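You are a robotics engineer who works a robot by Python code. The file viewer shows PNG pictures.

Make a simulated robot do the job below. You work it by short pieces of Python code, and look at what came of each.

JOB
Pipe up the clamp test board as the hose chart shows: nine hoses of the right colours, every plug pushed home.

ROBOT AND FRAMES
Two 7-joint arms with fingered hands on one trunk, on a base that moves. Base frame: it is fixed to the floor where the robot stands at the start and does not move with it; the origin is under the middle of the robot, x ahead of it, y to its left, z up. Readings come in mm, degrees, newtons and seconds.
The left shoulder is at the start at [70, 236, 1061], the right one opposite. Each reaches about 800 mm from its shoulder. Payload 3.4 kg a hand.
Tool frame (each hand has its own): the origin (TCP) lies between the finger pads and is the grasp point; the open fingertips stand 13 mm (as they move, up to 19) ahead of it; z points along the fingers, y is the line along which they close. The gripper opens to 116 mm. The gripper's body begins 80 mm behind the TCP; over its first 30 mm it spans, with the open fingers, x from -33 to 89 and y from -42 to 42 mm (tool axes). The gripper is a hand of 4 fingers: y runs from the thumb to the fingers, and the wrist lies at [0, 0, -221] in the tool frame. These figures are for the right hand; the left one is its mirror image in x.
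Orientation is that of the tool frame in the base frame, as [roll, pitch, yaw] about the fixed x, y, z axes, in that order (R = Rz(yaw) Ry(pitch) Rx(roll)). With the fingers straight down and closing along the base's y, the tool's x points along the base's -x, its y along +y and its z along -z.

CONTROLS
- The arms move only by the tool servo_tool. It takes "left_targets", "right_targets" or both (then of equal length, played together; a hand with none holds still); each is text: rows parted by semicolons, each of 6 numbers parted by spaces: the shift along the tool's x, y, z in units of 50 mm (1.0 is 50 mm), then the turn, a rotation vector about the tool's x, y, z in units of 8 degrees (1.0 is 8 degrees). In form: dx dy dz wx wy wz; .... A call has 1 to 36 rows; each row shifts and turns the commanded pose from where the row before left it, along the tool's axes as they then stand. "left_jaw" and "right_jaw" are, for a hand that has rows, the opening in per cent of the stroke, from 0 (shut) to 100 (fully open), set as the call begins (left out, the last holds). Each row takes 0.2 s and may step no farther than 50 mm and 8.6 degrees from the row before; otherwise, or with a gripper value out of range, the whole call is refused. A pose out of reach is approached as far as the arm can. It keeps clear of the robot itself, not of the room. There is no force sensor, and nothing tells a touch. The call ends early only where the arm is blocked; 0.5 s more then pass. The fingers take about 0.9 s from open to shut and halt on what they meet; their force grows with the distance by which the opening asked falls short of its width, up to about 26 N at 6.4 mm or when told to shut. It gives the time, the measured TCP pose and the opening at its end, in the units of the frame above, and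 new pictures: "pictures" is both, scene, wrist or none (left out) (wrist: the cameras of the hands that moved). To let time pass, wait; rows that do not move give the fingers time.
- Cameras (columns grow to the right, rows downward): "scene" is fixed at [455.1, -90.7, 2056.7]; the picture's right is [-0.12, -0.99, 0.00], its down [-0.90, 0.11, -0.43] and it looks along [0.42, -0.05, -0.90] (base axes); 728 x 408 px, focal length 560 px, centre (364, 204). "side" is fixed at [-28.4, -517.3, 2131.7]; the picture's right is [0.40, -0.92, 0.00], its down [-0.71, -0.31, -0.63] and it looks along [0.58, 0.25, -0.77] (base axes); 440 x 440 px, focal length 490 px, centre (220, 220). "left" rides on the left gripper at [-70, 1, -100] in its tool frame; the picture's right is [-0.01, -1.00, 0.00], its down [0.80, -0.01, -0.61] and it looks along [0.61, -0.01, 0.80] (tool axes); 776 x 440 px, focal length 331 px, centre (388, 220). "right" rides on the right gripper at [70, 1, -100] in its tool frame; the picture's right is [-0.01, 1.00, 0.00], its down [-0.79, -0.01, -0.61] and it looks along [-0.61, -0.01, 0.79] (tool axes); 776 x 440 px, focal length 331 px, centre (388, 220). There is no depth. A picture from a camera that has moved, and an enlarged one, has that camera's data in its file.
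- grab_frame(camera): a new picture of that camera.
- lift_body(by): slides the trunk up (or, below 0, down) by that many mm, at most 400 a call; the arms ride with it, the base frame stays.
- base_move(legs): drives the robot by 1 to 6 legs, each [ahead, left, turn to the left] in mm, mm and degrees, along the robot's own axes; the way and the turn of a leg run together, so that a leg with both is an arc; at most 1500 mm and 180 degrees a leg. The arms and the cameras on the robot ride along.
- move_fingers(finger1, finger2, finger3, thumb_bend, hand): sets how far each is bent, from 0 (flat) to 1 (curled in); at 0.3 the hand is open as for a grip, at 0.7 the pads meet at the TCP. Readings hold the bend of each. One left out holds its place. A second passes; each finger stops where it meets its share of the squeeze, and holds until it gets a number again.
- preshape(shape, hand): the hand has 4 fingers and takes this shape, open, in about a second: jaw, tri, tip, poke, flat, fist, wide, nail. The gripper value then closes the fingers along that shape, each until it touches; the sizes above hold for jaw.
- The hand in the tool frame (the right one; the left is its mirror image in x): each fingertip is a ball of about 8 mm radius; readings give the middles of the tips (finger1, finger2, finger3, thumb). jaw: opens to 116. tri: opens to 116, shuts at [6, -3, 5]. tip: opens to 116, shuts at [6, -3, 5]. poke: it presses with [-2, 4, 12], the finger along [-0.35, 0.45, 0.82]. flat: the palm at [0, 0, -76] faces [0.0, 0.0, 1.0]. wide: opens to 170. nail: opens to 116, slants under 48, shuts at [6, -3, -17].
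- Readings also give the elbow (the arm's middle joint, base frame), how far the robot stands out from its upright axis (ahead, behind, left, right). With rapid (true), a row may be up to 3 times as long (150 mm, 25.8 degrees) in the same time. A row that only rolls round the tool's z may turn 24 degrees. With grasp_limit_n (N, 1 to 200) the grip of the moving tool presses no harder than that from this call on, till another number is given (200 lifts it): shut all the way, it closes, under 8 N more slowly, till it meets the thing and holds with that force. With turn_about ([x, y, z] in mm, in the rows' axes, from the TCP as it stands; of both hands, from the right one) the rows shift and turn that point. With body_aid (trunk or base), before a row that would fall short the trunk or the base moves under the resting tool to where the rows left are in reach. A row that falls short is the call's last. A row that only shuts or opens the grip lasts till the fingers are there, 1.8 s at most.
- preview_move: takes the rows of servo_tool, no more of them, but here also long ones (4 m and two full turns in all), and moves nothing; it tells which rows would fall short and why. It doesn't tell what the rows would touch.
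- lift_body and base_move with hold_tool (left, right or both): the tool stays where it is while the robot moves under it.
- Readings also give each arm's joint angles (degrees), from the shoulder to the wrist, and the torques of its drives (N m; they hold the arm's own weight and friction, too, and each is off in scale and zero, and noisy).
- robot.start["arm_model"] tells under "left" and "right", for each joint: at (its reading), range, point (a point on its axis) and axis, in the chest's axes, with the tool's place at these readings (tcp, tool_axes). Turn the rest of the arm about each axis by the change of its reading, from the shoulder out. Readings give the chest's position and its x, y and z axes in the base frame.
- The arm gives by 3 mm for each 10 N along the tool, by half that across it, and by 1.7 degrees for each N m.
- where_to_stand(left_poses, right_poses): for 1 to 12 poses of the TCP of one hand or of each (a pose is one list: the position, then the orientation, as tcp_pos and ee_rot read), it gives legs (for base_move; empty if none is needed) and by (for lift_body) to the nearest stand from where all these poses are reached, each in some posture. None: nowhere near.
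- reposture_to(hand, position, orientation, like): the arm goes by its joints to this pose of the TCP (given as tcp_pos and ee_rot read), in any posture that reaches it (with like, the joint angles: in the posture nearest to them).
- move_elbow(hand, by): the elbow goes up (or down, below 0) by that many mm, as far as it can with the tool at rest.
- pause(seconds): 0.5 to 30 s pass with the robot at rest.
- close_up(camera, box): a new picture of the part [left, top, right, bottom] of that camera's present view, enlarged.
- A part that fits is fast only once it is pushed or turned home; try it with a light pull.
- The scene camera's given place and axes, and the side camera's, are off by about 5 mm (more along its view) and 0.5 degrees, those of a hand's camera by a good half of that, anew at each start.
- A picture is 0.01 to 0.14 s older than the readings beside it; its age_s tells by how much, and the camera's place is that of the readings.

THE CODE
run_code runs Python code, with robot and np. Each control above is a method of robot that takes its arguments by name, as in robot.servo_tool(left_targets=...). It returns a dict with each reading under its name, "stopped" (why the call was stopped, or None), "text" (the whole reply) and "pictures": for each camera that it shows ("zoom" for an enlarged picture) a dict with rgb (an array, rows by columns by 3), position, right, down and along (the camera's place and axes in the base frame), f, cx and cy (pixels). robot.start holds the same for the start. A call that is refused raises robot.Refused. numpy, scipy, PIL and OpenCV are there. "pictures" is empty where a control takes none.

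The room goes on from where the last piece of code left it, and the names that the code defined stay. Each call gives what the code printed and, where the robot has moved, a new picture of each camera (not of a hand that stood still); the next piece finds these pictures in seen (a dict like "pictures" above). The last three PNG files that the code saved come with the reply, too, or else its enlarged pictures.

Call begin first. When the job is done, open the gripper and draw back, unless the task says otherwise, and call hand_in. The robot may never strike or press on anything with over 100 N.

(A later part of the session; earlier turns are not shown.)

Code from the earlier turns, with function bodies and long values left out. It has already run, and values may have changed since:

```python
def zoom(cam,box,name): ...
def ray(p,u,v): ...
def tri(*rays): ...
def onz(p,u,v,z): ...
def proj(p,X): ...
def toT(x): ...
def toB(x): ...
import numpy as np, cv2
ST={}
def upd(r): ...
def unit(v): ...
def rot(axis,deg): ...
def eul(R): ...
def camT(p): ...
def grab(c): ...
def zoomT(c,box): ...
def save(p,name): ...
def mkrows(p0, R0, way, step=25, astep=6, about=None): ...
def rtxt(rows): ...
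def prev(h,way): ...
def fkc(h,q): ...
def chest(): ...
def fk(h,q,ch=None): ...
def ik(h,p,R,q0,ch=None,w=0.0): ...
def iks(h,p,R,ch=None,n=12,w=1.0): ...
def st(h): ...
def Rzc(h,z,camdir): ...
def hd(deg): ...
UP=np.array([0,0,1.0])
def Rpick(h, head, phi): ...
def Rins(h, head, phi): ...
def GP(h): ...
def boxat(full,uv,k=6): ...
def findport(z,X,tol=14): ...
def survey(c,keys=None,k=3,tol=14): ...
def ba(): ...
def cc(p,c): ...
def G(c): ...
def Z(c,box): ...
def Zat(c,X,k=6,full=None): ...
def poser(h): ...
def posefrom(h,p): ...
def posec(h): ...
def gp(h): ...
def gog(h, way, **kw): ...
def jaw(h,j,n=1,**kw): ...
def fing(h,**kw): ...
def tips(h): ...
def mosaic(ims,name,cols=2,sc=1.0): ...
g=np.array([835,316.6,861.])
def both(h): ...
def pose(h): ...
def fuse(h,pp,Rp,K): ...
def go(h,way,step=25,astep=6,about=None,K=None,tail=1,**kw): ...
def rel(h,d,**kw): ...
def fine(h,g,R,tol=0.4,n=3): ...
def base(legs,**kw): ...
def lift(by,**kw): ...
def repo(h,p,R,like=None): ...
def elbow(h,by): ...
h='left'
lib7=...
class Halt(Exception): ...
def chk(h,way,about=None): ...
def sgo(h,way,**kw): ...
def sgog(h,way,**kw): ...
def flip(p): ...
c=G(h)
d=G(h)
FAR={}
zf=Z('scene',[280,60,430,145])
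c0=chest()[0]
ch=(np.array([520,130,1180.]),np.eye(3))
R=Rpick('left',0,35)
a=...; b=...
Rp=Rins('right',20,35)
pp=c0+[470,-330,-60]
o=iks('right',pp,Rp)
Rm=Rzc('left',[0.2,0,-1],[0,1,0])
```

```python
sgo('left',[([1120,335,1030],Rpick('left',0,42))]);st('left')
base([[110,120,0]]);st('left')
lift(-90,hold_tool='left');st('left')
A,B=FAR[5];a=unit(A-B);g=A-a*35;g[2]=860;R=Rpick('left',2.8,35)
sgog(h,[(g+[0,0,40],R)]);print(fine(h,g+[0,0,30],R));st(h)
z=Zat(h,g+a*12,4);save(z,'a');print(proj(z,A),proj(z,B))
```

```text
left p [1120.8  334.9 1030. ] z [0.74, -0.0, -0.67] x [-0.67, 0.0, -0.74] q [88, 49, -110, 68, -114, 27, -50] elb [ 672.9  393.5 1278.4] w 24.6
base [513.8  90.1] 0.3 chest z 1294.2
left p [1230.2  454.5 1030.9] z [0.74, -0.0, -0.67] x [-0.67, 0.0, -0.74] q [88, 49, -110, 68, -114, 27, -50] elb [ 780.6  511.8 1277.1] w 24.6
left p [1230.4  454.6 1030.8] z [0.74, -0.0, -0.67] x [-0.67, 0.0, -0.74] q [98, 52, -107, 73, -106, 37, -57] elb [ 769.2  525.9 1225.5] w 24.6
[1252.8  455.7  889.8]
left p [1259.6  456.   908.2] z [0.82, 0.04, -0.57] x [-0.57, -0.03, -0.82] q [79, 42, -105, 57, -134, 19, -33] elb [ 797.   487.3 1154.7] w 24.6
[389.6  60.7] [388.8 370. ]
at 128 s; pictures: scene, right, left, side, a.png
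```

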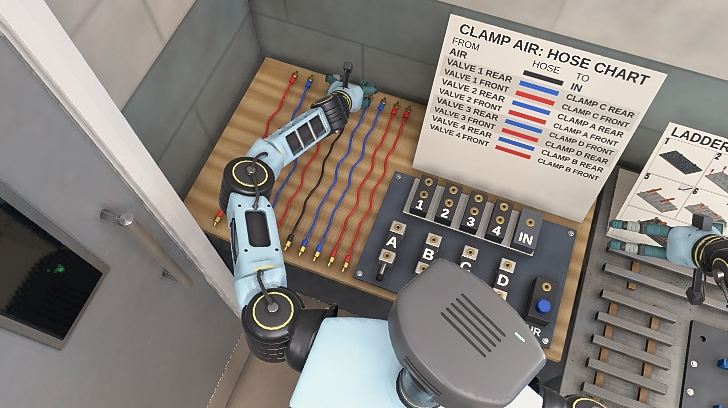

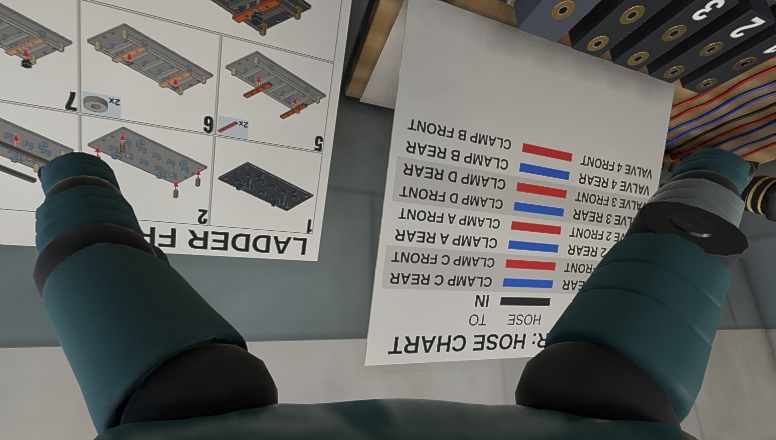

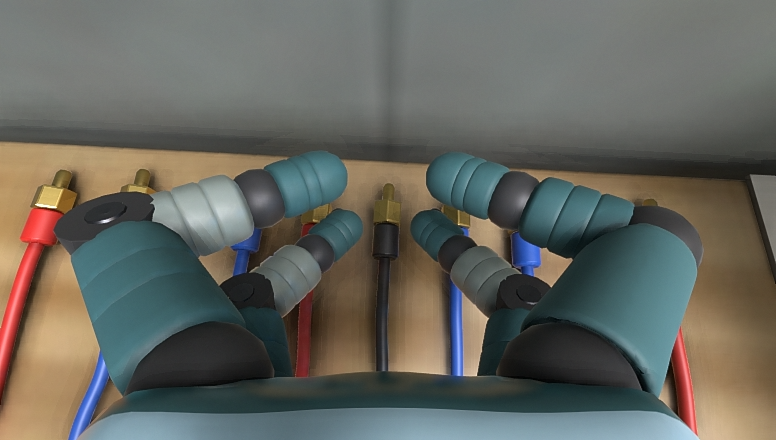

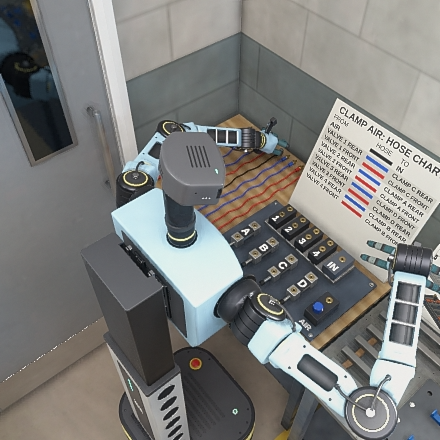

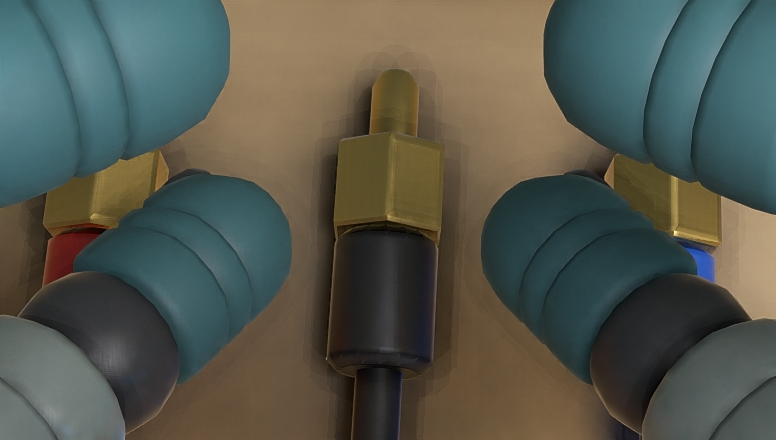

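```python
A=onz(z,396,70,859);B=onz(z,378,368,859);a=unit(A-B);head=np.degrees(np.arctan2(a[1],a[0]));print(A,B,head,np.linalg.norm(A-B))
g=A-a*33.5;g[2]=859.5;R=Rpick(h,head,35)
fing(h,finger2=0.645,finger3=0.645);tips(h)
fine(h,g+[0,0,18],R)
gog(h,[(g,R)],step=4,K=0);print(gp(h),ST['e']);i1=Zat(h,g+a*8,2.5);tips(h)
fing(h,finger2=0.8,finger3=0.8);tips(h);i2=Zat(h,g+a*8,2.5)
upd(robot.pause(seconds=1));tips(h)
rel(h,[-3,0,20],step=5);tips(h);i3=Zat(h,gp(h)+a*8,2.5)
mosaic([i1,i2,i3],'a')
```

```text
[1286.4  456.4  859. ] [1245.4  456.6  859. ] -0.341075770709492 41.03477381556035
bend [0.67, 0.64, 0.64, 0.48] tips [[-18.5, 19.8, -17.1], [19.2, 16.8, 3.6], [19.2, -17.2, 4.6], [-19.2, -19.8, -17.3]]
[1252.9  456.6  859.5] [ 0.7  0.  -1.3]
bend [0.67, 0.64, 0.64, 0.48] tips [[-18.5, 19.8, -17.1], [19.2, 16.8, 3.6], [19.2, -17.2, 4.6], [-19.2, -19.8, -17.3]]
bend [0.67, 0.71, 0.65, 0.48] tips [[-18.5, 19.8, -17.1], [18.9, 7.9, 2.3], [19.0, -15.0, 4.7], [-19.2, -19.8, -17.3]]
bend [0.67, 0.71, 0.65, 0.48] tips [[-18.5, 19.8, -17.1], [18.9, 7.9, 2.3], [19.0, -15.0, 4.7], [-19.2, -19.8, -17.3]]
bend [0.67, 0.71, 0.65, 0.48] tips [[-18.5, 19.8, -17.1], [18.7, 8.4, 1.6], [19.0, -15.0, 4.7], [-19.2, -19.8, -17.3]]
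at 136 s; pictures: scene, left, side, a.png
```

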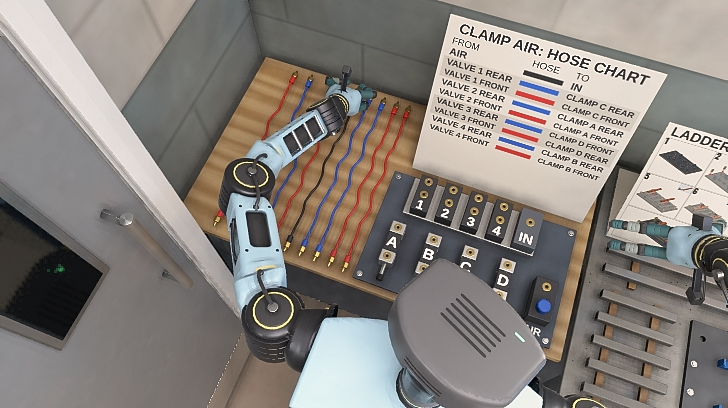

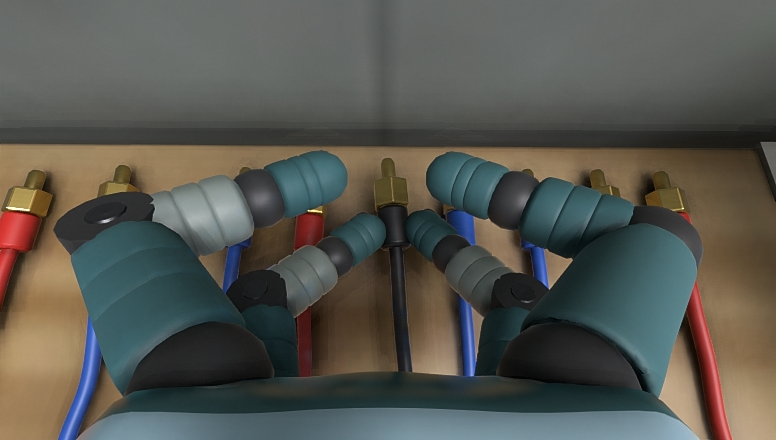

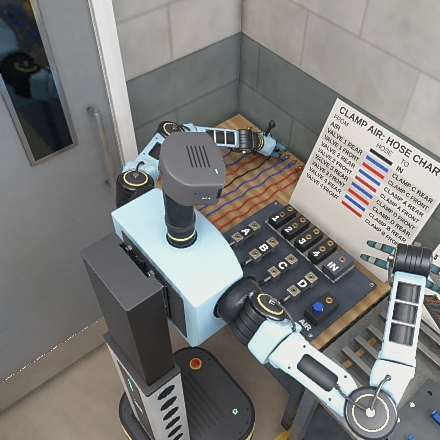

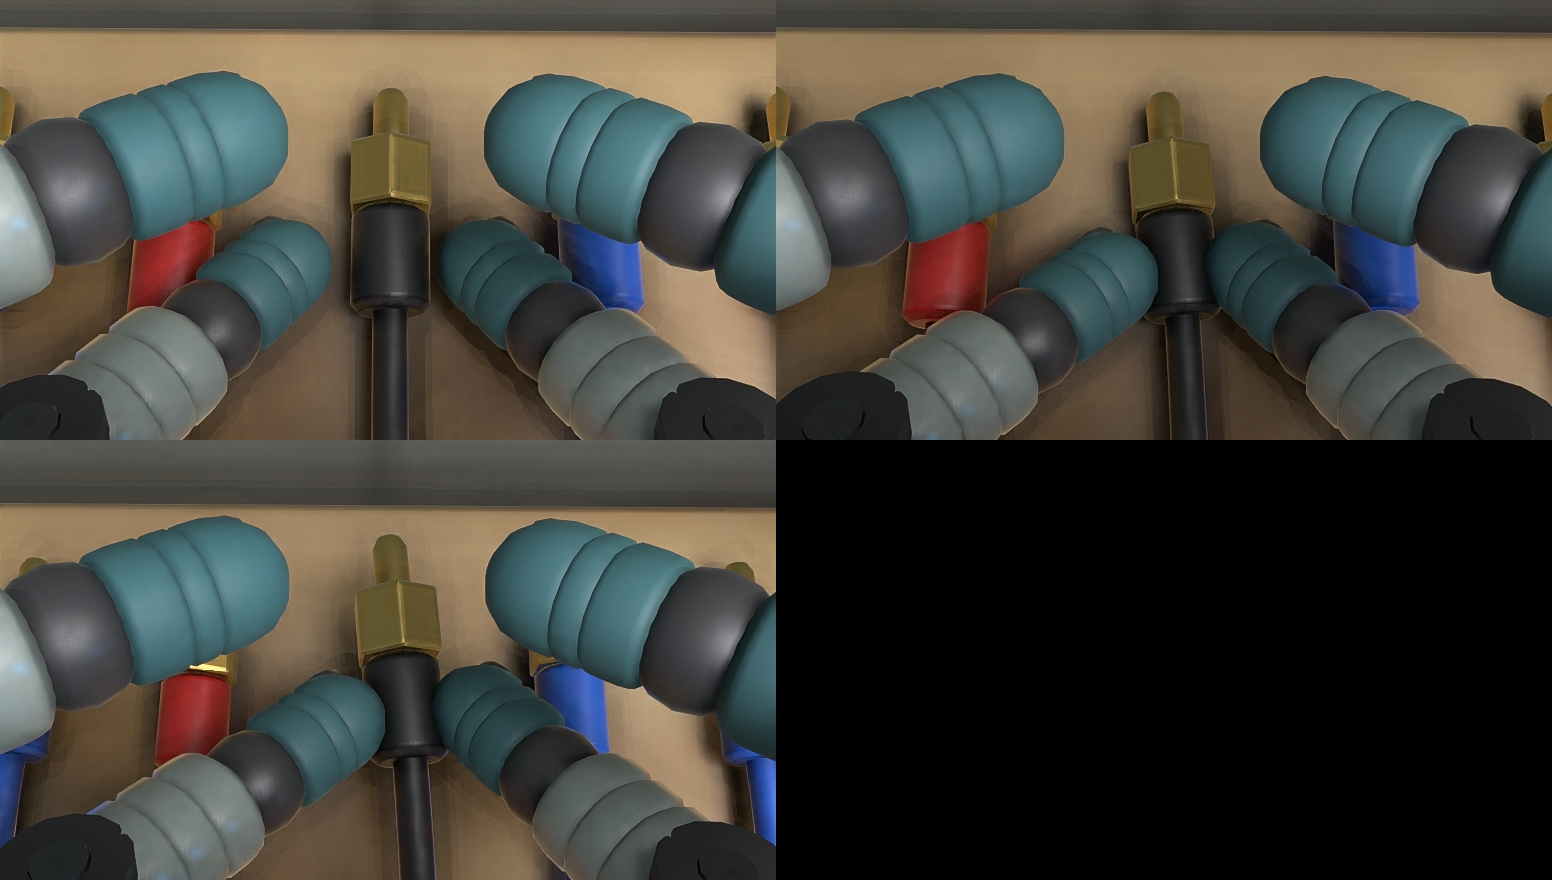

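```python
R=pose(h)[1]
sgog(h,[([1225,456,960],R),([1215,450,1040],Rpick(h,0,50))],step=20);st(h)
base([[-130,-60,0]])
lift(100);st(h);tips(h)
sgog(h,[([1010,390,1260],Rpick(h,0,50))],step=20);st(h);tips(h)
```

```text
left p [1224.6  449.9 1055.2] z [0.65, -0.0, -0.76] x [-0.76, 0.0, -0.65] q [102, 48, -106, 68, -95, 48, -66] elb [ 780.9  513.2 1238. ] w 24.6
base [380.9  27.2] 0.2 chest z 1204.2
left p [1093.4  389.5 1154.8] z [0.65, -0.0, -0.76] x [-0.76, 0.0, -0.65] q [102, 48, -106, 68, -95, 48, -66] elb [ 650.8  454.9 1339.3] w 24.6
bend [0.67, 0.71, 0.65, 0.48] tips [[-18.5, 19.8, -17.1], [18.7, 7.0, 0.5], [19.0, -15.0, 4.7], [-19.2, -19.8, -17.3]]
left p [1022.   389.8 1276.2] z [0.64, -0.0, -0.77] x [-0.77, -0.0, -0.64] q [116, 60, -101, 85, -95, 67, -64] elb [ 597.5  489.6 1370.7] w 24.6
bend [0.67, 0.74, 0.7, 0.48] tips [[-18.5, 19.8, -17.1], [18.7, 2.4, -0.6], [18.7, -10.3, 1.6], [-19.2, -19.8, -17.3]]
at 147 s; pictures: scene, right, left, side
```

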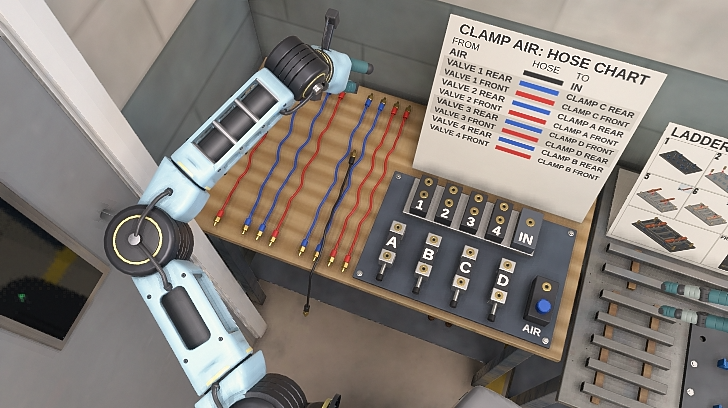

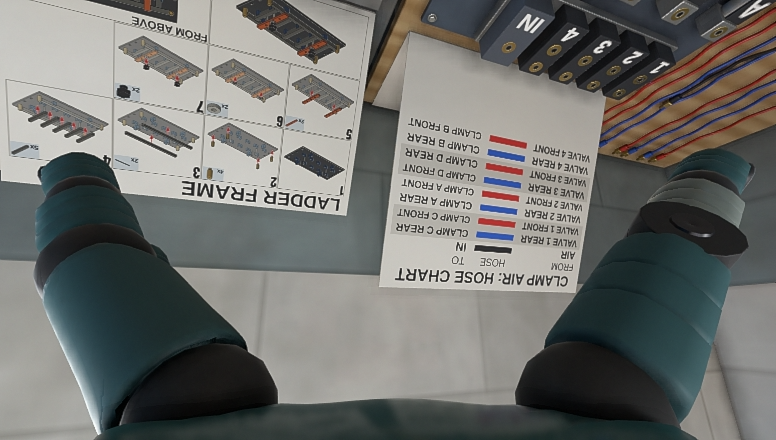

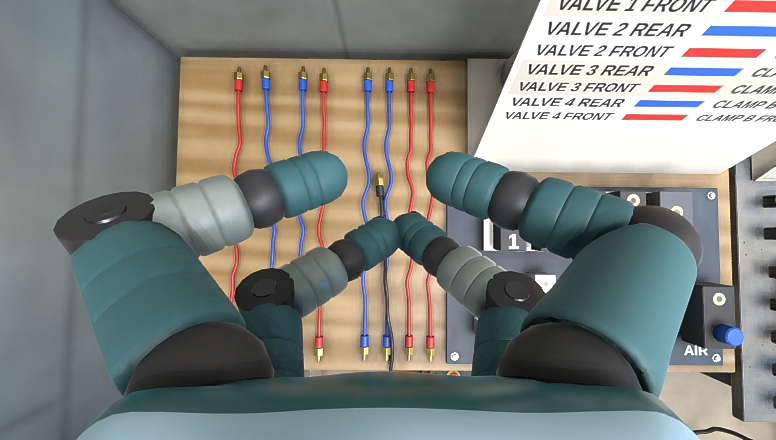

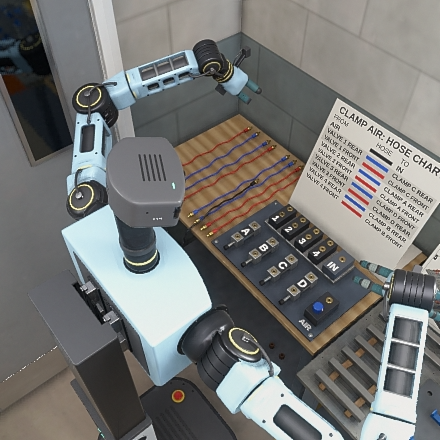

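```python
fing(h,finger2=0.63,finger3=0.63)
a1=Z('scene',[330,135,391,169]);a2=Z('scene',[270,255,391,323]);a3=Z('side',[175,165,275,265]);a4=Z('left',[315,150,445,224])
mosaic([a1,a2,a3,a4],'a')
```

```text
at 148 s; pictures: scene, side, a.png
```

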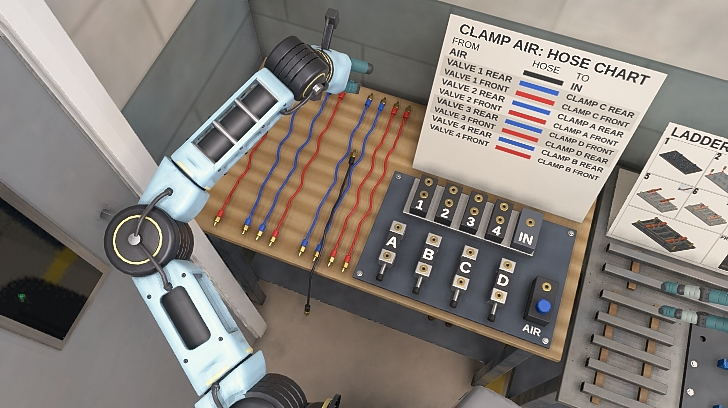

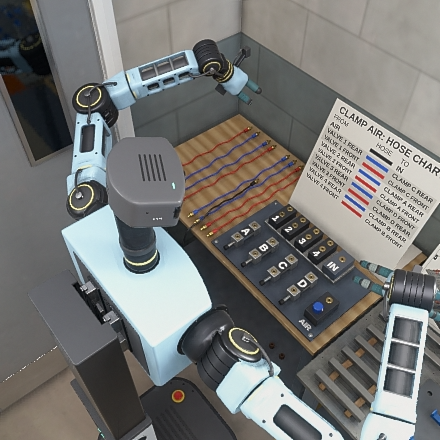

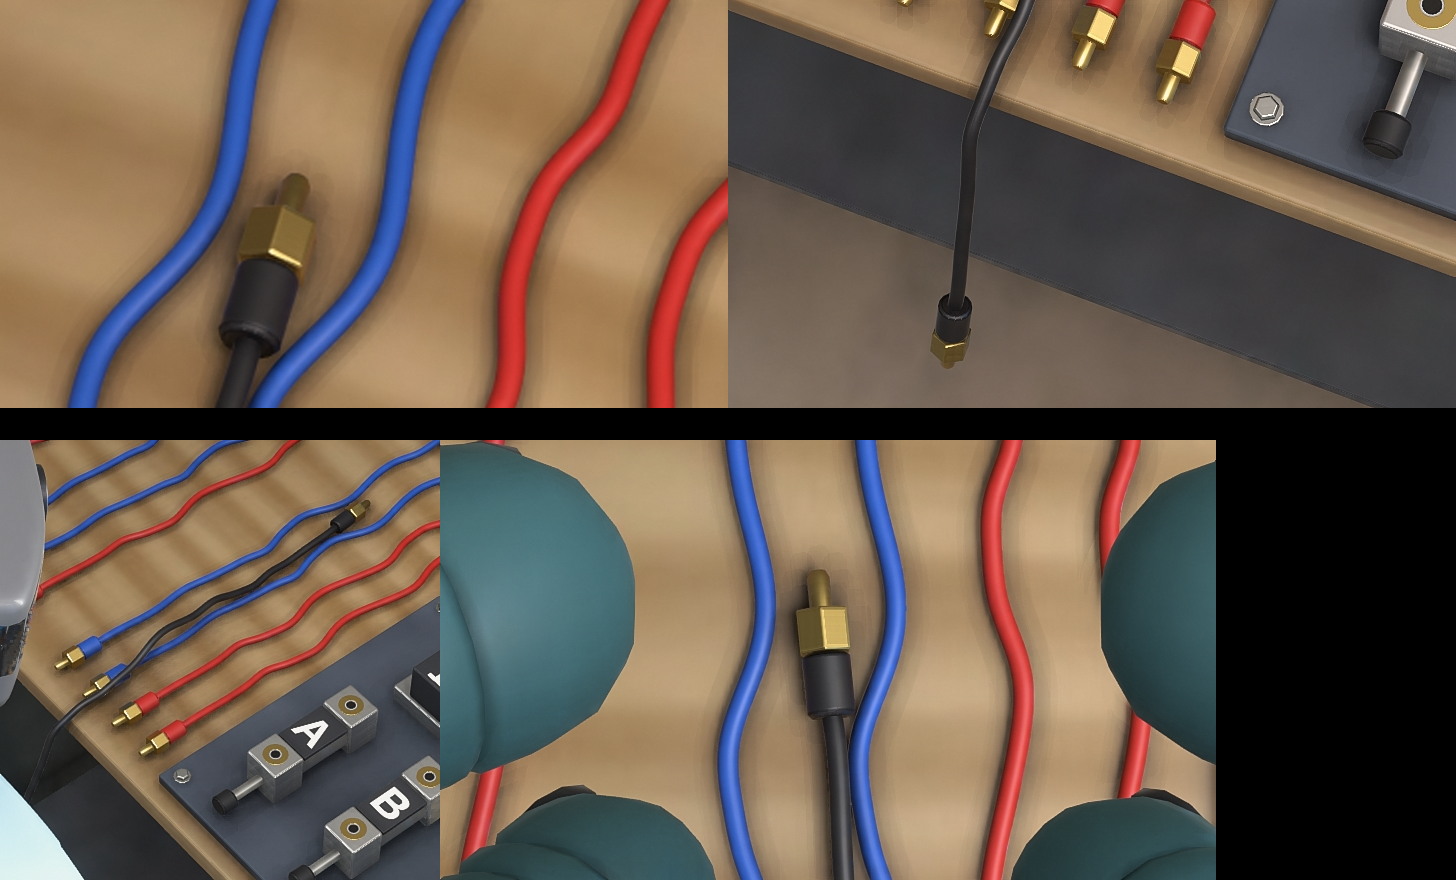

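```python
sgog(h,[([1110,350,1130],Rpick(h,0,42))]);st(h)
base([[132,62,0]]);lift(-100);st(h)
A,B=FAR[6];a=unit(A-B);g=A-a*35;g[2]=860;R=Rpick('left',0,35)
sgog(h,[(g+[0,0,40],R)]);print(fine(h,g+[0,0,30],R));st(h)
z=Zat(h,g+a*12,4);save(z,'a');print(proj(z,A),proj(z,B))
```

```text
left p [1119.4  349.8 1148. ] z [0.74, 0.0, -0.67] x [-0.67, -0.0, -0.74] q [99, 45, -106, 69, -107, 40, -54] elb [ 659.5  441.4 1328.8] w 24.6
base [512.9  92.7] 0.0 chest z 1304.8
left p [1252.2  410.1 1049.2] z [0.74, 0.0, -0.67] x [-0.67, -0.0, -0.74] q [99, 45, -106, 69, -107, 40, -53] elb [ 793.4  501.5 1228.2] w 24.6
  err left [ 0.1  2.2 -2.1] 0.2
[1252.7  419.4  890.2]
left p [1259.5  419.4  908.6] z [0.82, -0.0, -0.57] x [-0.57, 0.0, -0.82] q [78, 41, -104, 61, -139, 21, -28] elb [ 801.2  487.5 1152.3] w 24.6
[380.7  61.6] [395.2 366.3]
at 158 s; pictures: scene, right, left, side, a.png
```

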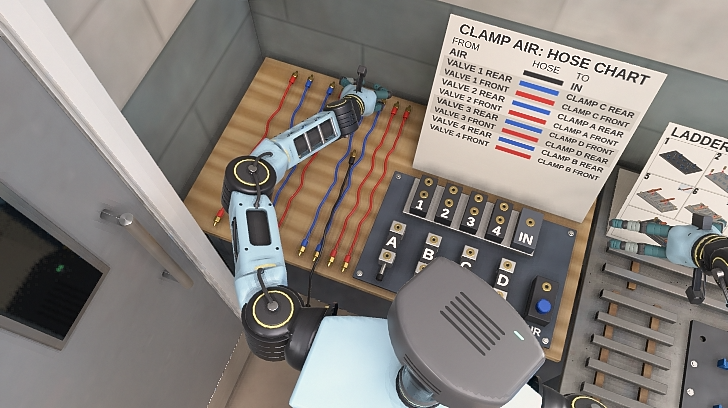

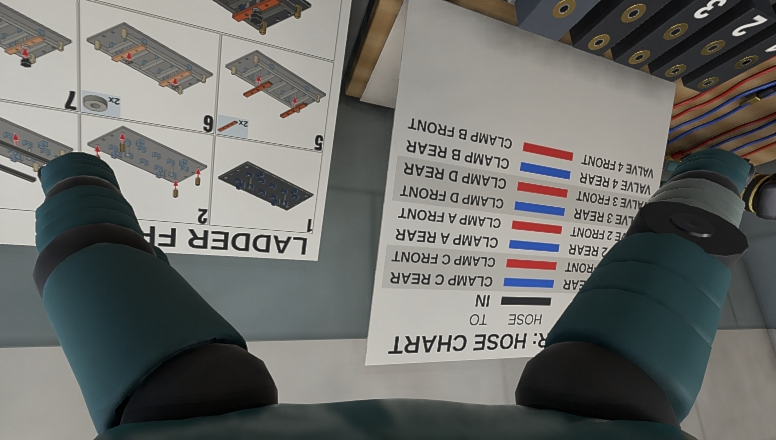

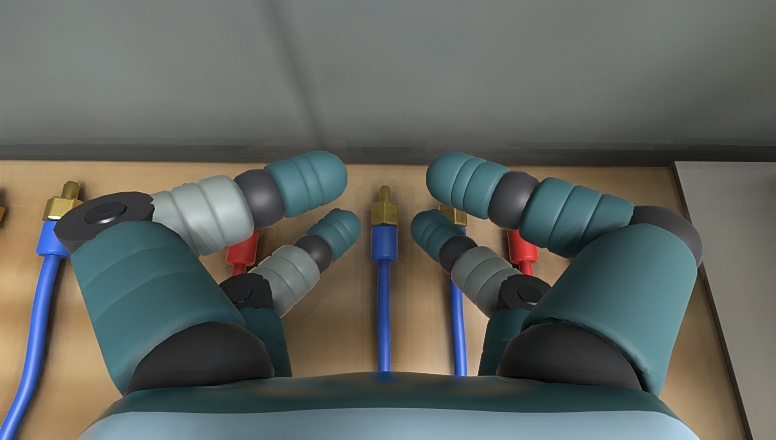

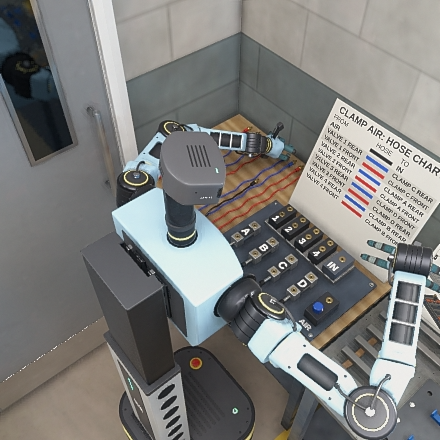

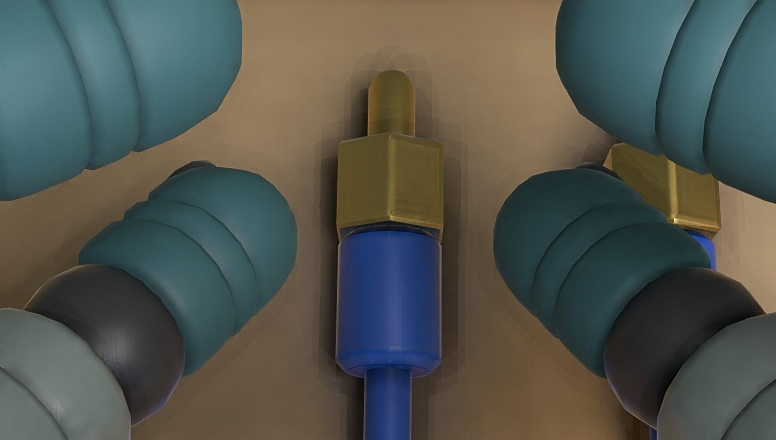

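```python
A=onz(z,391,70,859);B=onz(z,388,370,859);a=unit(A-B);head=np.degrees(np.arctan2(a[1],a[0]));print(A,B,head,np.linalg.norm(A-B))
g=A-a*33;g[2]=859.5;R=Rpick(h,head,35)
fing(h,finger2=0.64,finger3=0.64);tips(h)
fine(h,g+[0,0,18],R)
gog(h,[(g,R)],step=4,K=0);print(gp(h),ST['e'])
HB=[323,148,452,258]
def hand(h='left'): return Z(h,HB)
def crop(p): return p['rgb'][:,178:598]
ims=[crop(hand())]
for b in (0.655,0.665,0.675):
    fing(h,finger2=b,finger3=b);print(b,end=' ');tips(h)
ims.append(crop(hand()))
rel(h,[-2,0,12],step=4);tips(h);ims.append(crop(hand()))
for k in range(3):
    upd(robot.pause(seconds=6));tips(h);ims.append(crop(hand()))
mosaic(ims,'a',3)
```

```text
[1286.2  420.1  859. ] [1244.8  420.3  859. ] -0.2364270646153093 41.42739596013326
bend [0.67, 0.64, 0.64, 0.48] tips [[-18.5, 19.8, -17.1], [19.2, 15.9, 3.3], [19.1, -17.3, 3.9], [-19.2, -19.8, -17.3]]
[1253.2  420.3  859.5] [ 0.5 -0.5 -0.7]
0.655 bend [0.67, 0.65, 0.65, 0.48] tips [[-18.5, 19.8, -17.1], [19.2, 15.9, 3.3], [18.5, -15.3, 4.5], [-19.2, -19.8, -17.3]]
0.665 bend [0.67, 0.66, 0.66, 0.48] tips [[-18.5, 19.8, -17.1], [19.6, 14.5, 4.5], [18.7, -14.0, 4.1], [-19.2, -19.8, -17.3]]
0.675 bend [0.67, 0.67, 0.67, 0.48] tips [[-18.5, 19.8, -17.1], [19.9, 11.9, 6.0], [19.0, -13.3, 4.4], [-19.2, -19.8, -17.3]]
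bend [0.67, 0.67, 0.67, 0.48] tips [[-18.5, 19.8, -17.1], [18.8, 13.2, 4.9], [18.7, -12.8, 4.5], [-19.2, -19.8, -17.3]]
bend [0.67, 0.67, 0.67, 0.48] tips [[-18.5, 19.8, -17.1], [18.8, 13.2, 4.9], [18.7, -12.8, 4.5], [-19.2, -19.8, -17.3]]
bend [0.67, 0.67, 0.67, 0.48] tips [[-18.5, 19.8, -17.1], [18.8, 13.2, 4.9], [18.7, -12.8, 4.5], [-19.2, -19.8, -17.3]]
bend [0.67, 0.67, 0.67, 0.48] tips [[-18.5, 19.8, -17.1], [18.8, 13.2, 4.9], [18.7, -12.8, 4.5], [-19.2, -19.8, -17.3]]
at 184 s; pictures: scene, left, side, a.png
```

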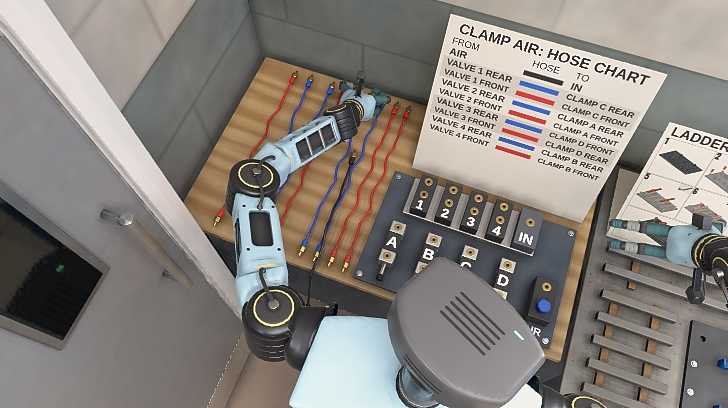

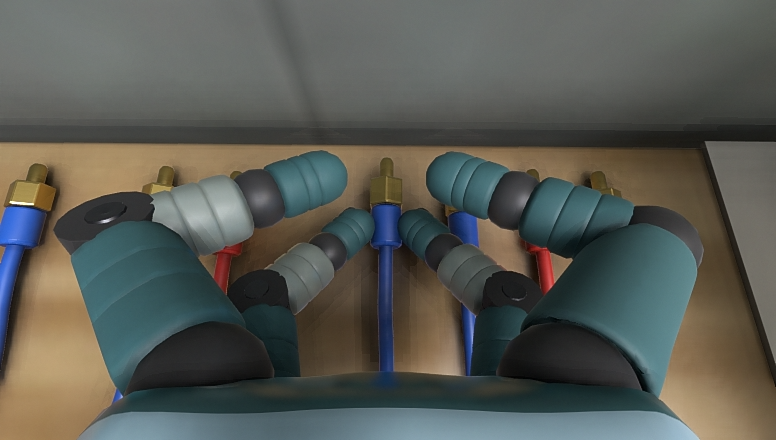

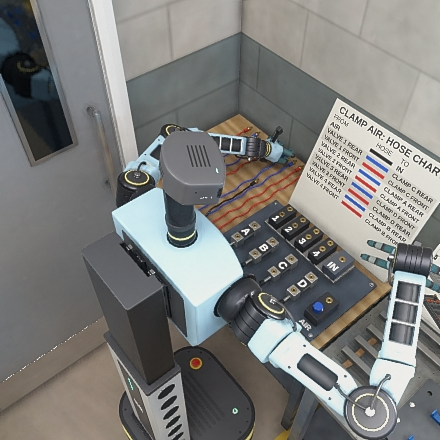

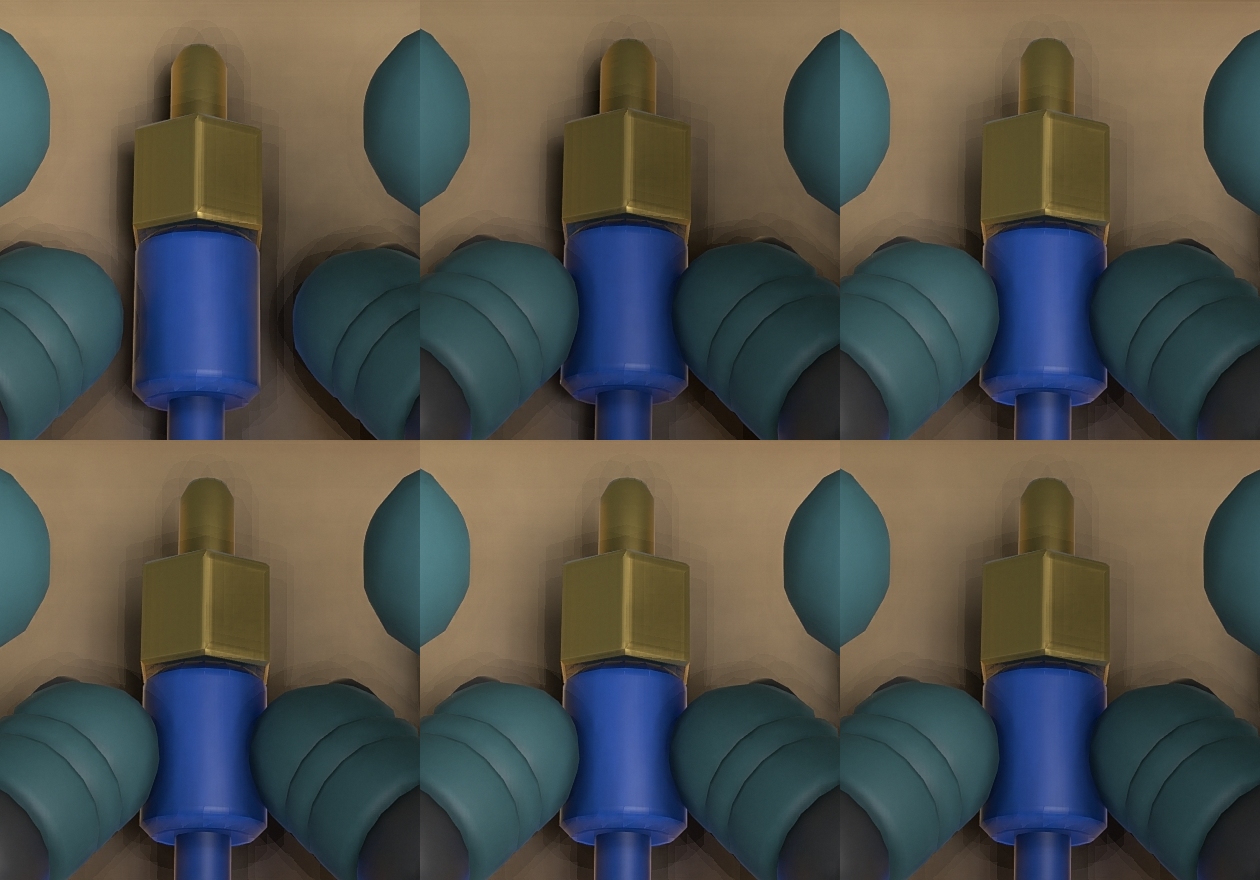

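```python
ims=[crop(hand())]
g1=gp(h);R=pose(h)[1]
sgog(h,[(g1+[-30,0,50],R),(g1+[-40,20,50],R),(g1+[-40,-20,60],R),(g1+[-30,0,30],R),(g1+[-50,0,70],R)],step=25);tips(h);ims.append(crop(hand()))
sgog(h,[(g1+[-70,0,70],Rpick(h,0,65))],astep=6);tips(h);ims.append(crop(hand()))
sgog(h,[(g1+[-70,0,70],Rpick(h,20,45)),(g1+[-70,0,70],Rpick(h,-20,45)),(g1+[-40,0,40],R)],astep=8);tips(h);ims.append(crop(hand()))
fing(h,finger2=0.685,finger3=0.685);tips(h);ims.append(crop(hand()))
sgog(h,[(g1+[-30,0,20],R),(g1+[-40,20,30],R),(g1+[-40,-20,30],R),(g1+[-30,0,10],R),(g1+[-10,0,10],R)],step=8);tips(h);ims.append(crop(hand()))
mosaic(ims,'a',3)
```

```text
bend [0.67, 0.67, 0.67, 0.48] tips [[-18.5, 19.8, -17.1], [18.7, 11.9, 4.6], [18.7, -12.8, 4.5], [-19.2, -19.8, -17.3]]
bend [0.67, 0.67, 0.67, 0.48] tips [[-18.5, 19.8, -17.1], [19.1, 12.1, 4.1], [19.2, -12.4, 4.1], [-19.2, -19.8, -17.3]]
bend [0.67, 0.67, 0.67, 0.48] tips [[-18.5, 19.8, -17.1], [19.1, 12.1, 4.1], [19.2, -12.4, 4.1], [-19.2, -19.8, -17.3]]
bend [0.67, 0.68, 0.68, 0.48] tips [[-18.5, 19.8, -17.1], [19.1, 10.9, 3.6], [19.1, -10.5, 4.7], [-19.2, -19.8, -17.3]]
bend [0.67, 0.68, 0.68, 0.48] tips [[-18.5, 19.8, -17.1], [19.1, 10.9, 3.6], [19.1, -10.5, 4.7], [-19.2, -19.8, -17.3]]
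at 196 s; pictures: scene, left, side, a.png
```

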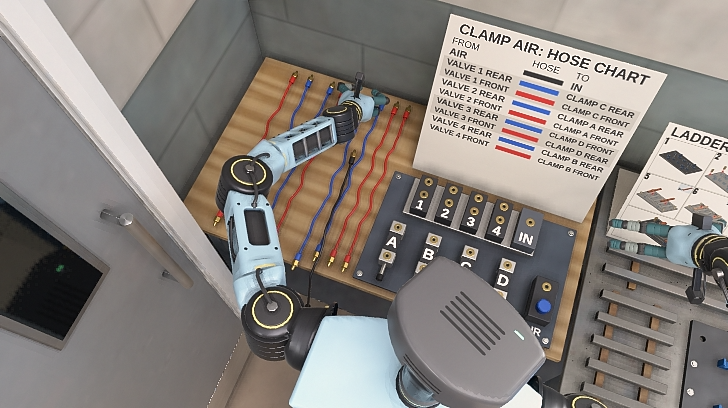

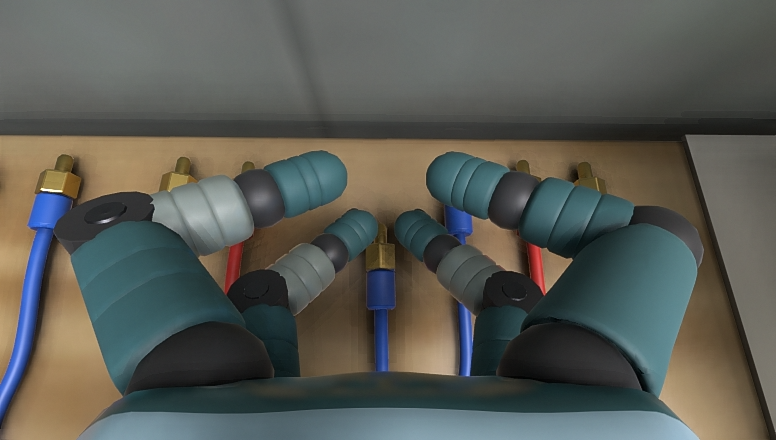

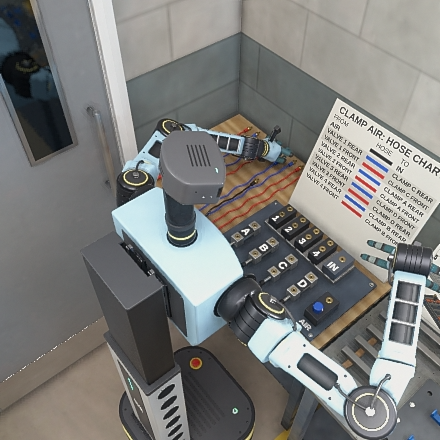

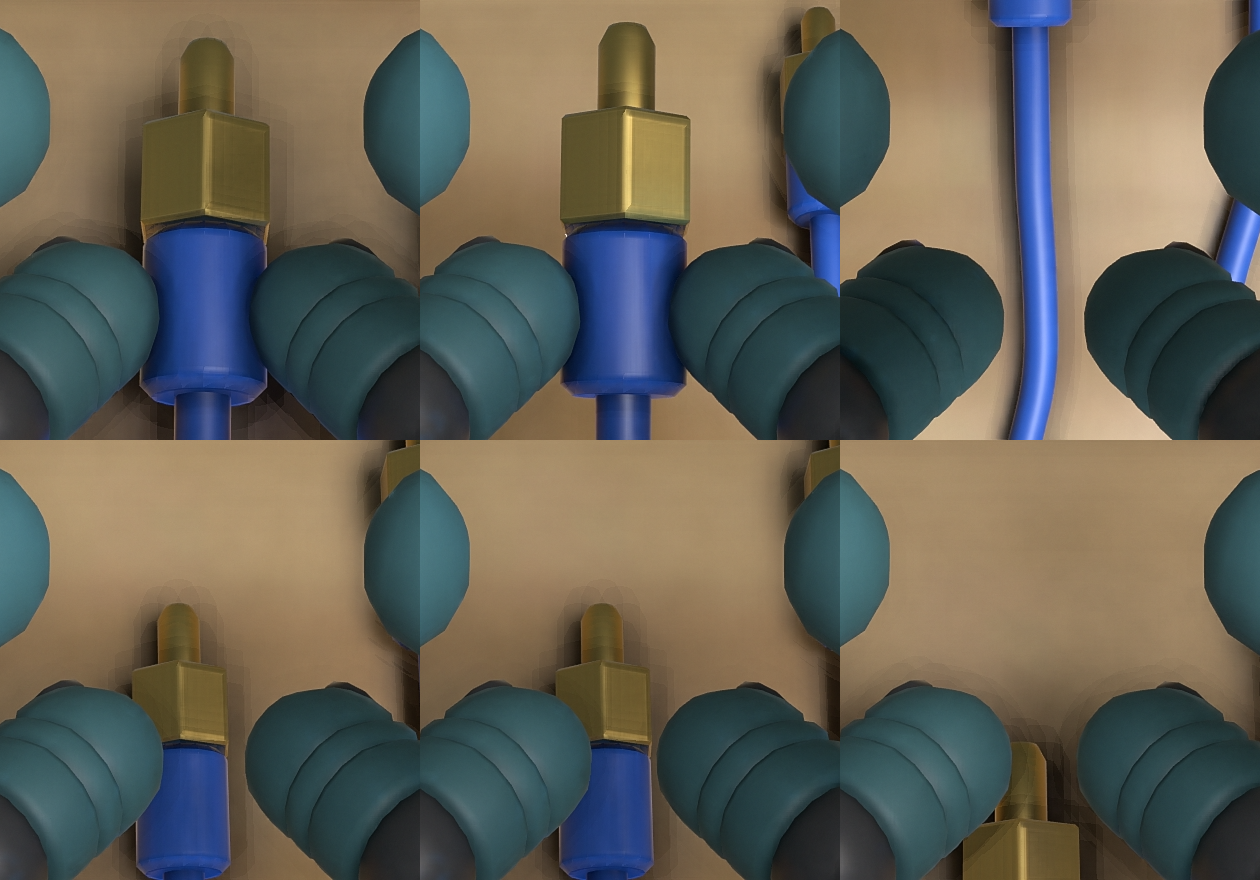

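```python
lib8=r'''
def colmask(im,col):
    im=im.astype(float);R_,G_,B_=im[...,0],im[...,1],im[...,2]
    if col=='red': return (R_>1.9*G_)&(R_>1.7*B_)&(R_>45)&(G_<1.6*B_+12)
    if col=='blue': return (B_>1.45*G_)&(B_>1.6*R_)&(B_>40)
    return (im.max(2)<95)&(im.max(2)-im.min(2)<16)
def ortho(z,c,half=30,res=0.2):
    n=int(2*half/res);s=(np.arange(n)+.5)*res-half
    U,V=np.meshgrid(c[0]-s,c[1]-s,indexing='ij');X=np.stack([U,V,np.full_like(U,c[2])],-1)-z['position']
    d=X@z['along'];mx=z['cx']+z['f']*(X@z['right'])/d-.5;my=z['cy']+z['f']*(X@z['down'])/d-.5
    return cv2.remap(z['rgb'],mx.astype(np.float32),my.astype(np.float32),cv2.INTER_LINEAR),U,V
def findlying(z,c,head,col,rng=12,arng=25):
    # c: guess of the sleeve's middle; returns sleeve middle, heading, score, picture
    c=np.array(c,float);im,U,V=ortho(z,c,40,0.25);m=colmask(im,col).astype(np.float32)*2-1;best=None
    s=(np.arange(192)+.5)*.25-24;a_,b_=np.meshgrid(-s,-s,indexing='ij')
    for hh in np.arange(head-arng,head+arng+.1,1.0):
        t=np.radians(hh);al=a_*np.cos(t)+b_*np.sin(t);la=np.abs(-a_*np.sin(t)+b_*np.cos(t))
        ins=((np.abs(al)<8.5)&(la<6.65))|((al<-8)&(al>-22)&(la<2.9));out=(al<13)&(al>-22)&(la<9)&~ins
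        T=ins.astype(np.float32)-out.astype(np.float32)
        r=cv2.matchTemplate(m,T,cv2.TM_CCORR)/np.abs(T).sum();k=int(rng*4);o=r.shape[0]//2;r=r[o-k:o+k+1,o-k:o+k+1]
        i,j=np.unravel_index(r.argmax(),r.shape)
        if best is None or r[i,j]>best[0]: best=(float(r[i,j]),hh,c+[-(i-k)*.25,-(j-k)*.25,0])
    sc,hh,p=best;a=hd(hh);n=np.cross(UP,a);im=im.copy()
    px=lambda X:(int((c[1]+40-X[1])*4),int((c[0]+40-X[0])*4))
    for q0,q1 in [(p-a*20,p+a*32.5),(p-n*9,p+n*9),(p+a*32.5-n*4,p+a*32.5+n*4)]: cv2.line(im,px(q0),px(q1),(0,255,0),1)
    return p,hh,round(sc,2),im
'''
open('lib8.py','w').write(lib8);exec(lib8)
fing(h,finger2=0.63,finger3=0.63)
sgog(h,[([1215,421,890],Rpick(h,0,35))])
z=Zat(h,np.array([1215,422,859.]),3)
p,head,sc,im=findlying(z,[1212,422,859],0,'blue',rng=15);print(p,head,sc);save(im,'b')
```

```text
[1217.8  424.5  859. ] 1.0 0.89
at 198 s; pictures: scene, left, side, b.png
```

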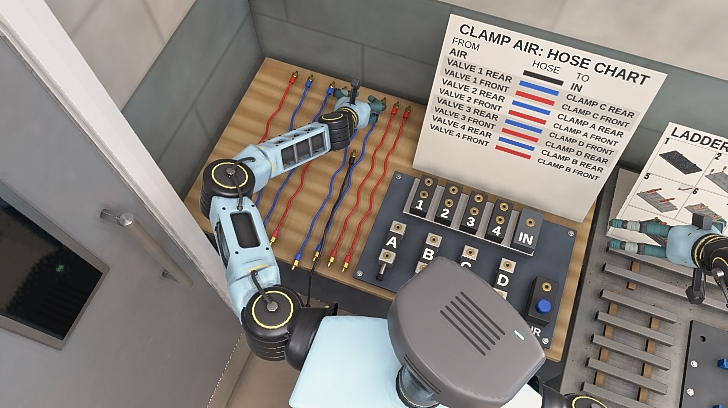

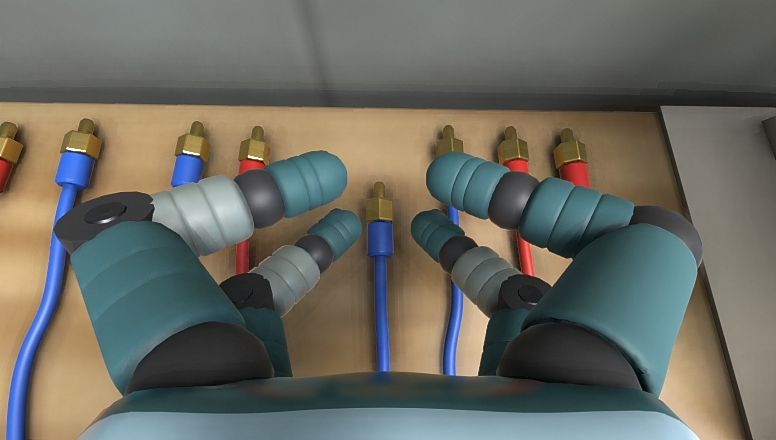

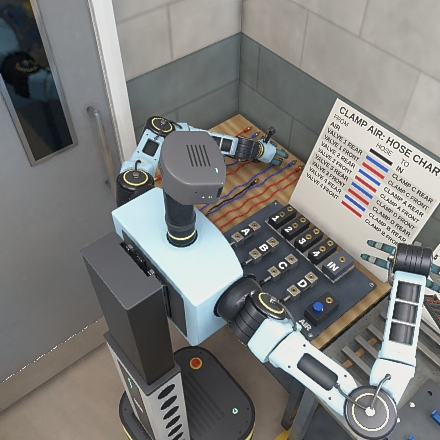

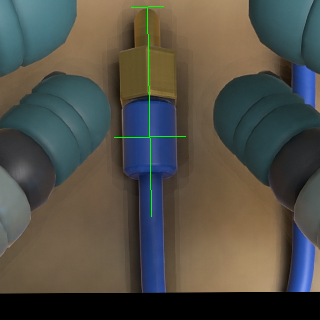

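```python
a=hd(head);g=p.copy();g[2]=859.5;R=Rpick(h,head,35)
fing(h,finger2=0.64,finger3=0.64)
fine(h,g+[0,0,18],R)
gog(h,[(g,R)],step=4,K=0);print(gp(h),ST['e'])
HB=[313,145,462,255]
ims=[]
for b in (0.665,0.68,0.695):
    fing(h,finger2=b,finger3=b);print(b,end=' ');tips(h)
ims.append(crop(hand()))
rel(h,[0,0,12],step=4);tips(h);ims.append(crop(hand()))
for k,(dz,ph) in enumerate([(40,35),(45,55),(50,75),(55,95)]):
    sgog(h,[(g+[-5-5*k,0,dz],Rpick(h,head,ph))],step=12,astep=4);tips(h);ims.append(crop(hand()))
    if ST['left_fingertips'][1][1]-ST['left_fingertips'][2][1]<18.5: break
mosaic(ims,'a',3)
```

```text
[1217.8  424.5  859.5] [-0.4 -0.3 -0.6]
0.665 bend [0.67, 0.66, 0.66, 0.48] tips [[-18.5, 19.8, -17.1], [19.0, 13.7, 3.7], [18.8, -14.2, 4.2], [-19.2, -19.8, -17.3]]
0.68 bend [0.67, 0.67, 0.67, 0.48] tips [[-18.5, 19.8, -17.1], [19.0, 11.6, 5.6], [18.9, -11.5, 6.2], [-19.2, -19.8, -17.3]]
0.695 bend [0.67, 0.67, 0.68, 0.48] tips [[-18.5, 19.8, -17.1], [19.1, 12.2, 4.5], [19.2, -11.2, 5.8], [-19.2, -19.8, -17.3]]
bend [0.67, 0.67, 0.68, 0.48] tips [[-18.5, 19.8, -17.1], [18.9, 13.4, 5.6], [19.2, -11.2, 5.8], [-19.2, -19.8, -17.3]]
bend [0.67, 0.67, 0.68, 0.48] tips [[-18.5, 19.8, -17.1], [18.9, 13.4, 5.6], [19.2, -11.2, 5.8], [-19.2, -19.8, -17.3]]
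bend [0.67, 0.67, 0.68, 0.48] tips [[-18.5, 19.8, -17.1], [18.9, 13.4, 5.6], [19.2, -11.2, 5.8], [-19.2, -19.8, -17.3]]
  err left [ 1.4 -0.5 -1.8] 2.6
bend [0.67, 0.67, 0.68, 0.48] tips [[-18.5, 19.8, -17.1], [19.3, 12.0, 4.6], [19.2, -11.2, 5.8], [-19.2, -19.8, -17.3]]
Traceback (most recent call last):
  File "code36", line 13, in <module>
    sgog(h,[(g+[-5-5*k,0,dz],Rpick(h,head,ph))],step=12,astep=4);tips(h);ims.append(crop(hand()))
    ~~~~^^^^^^^^^^^^^^^^^^^^^^^^^^^^^^^^^^^^^^^^^^^^^^^^^^^^^^^^
Halt: left hand would fall short: row 1, 2 (row 1: the arm is stretched; short by 1.0 mm and 10.0 degrees; no clear posture reaches the last pose from here; it does with the base 200.0 mm ahead and 0.0 to the left; with body_aid the robot looks for a place from which the rows are in reach) of 2
at 211 s; pictures: scene, left, side, 461_zoom.png, 465_zoom.png, 469_zoom.png
```

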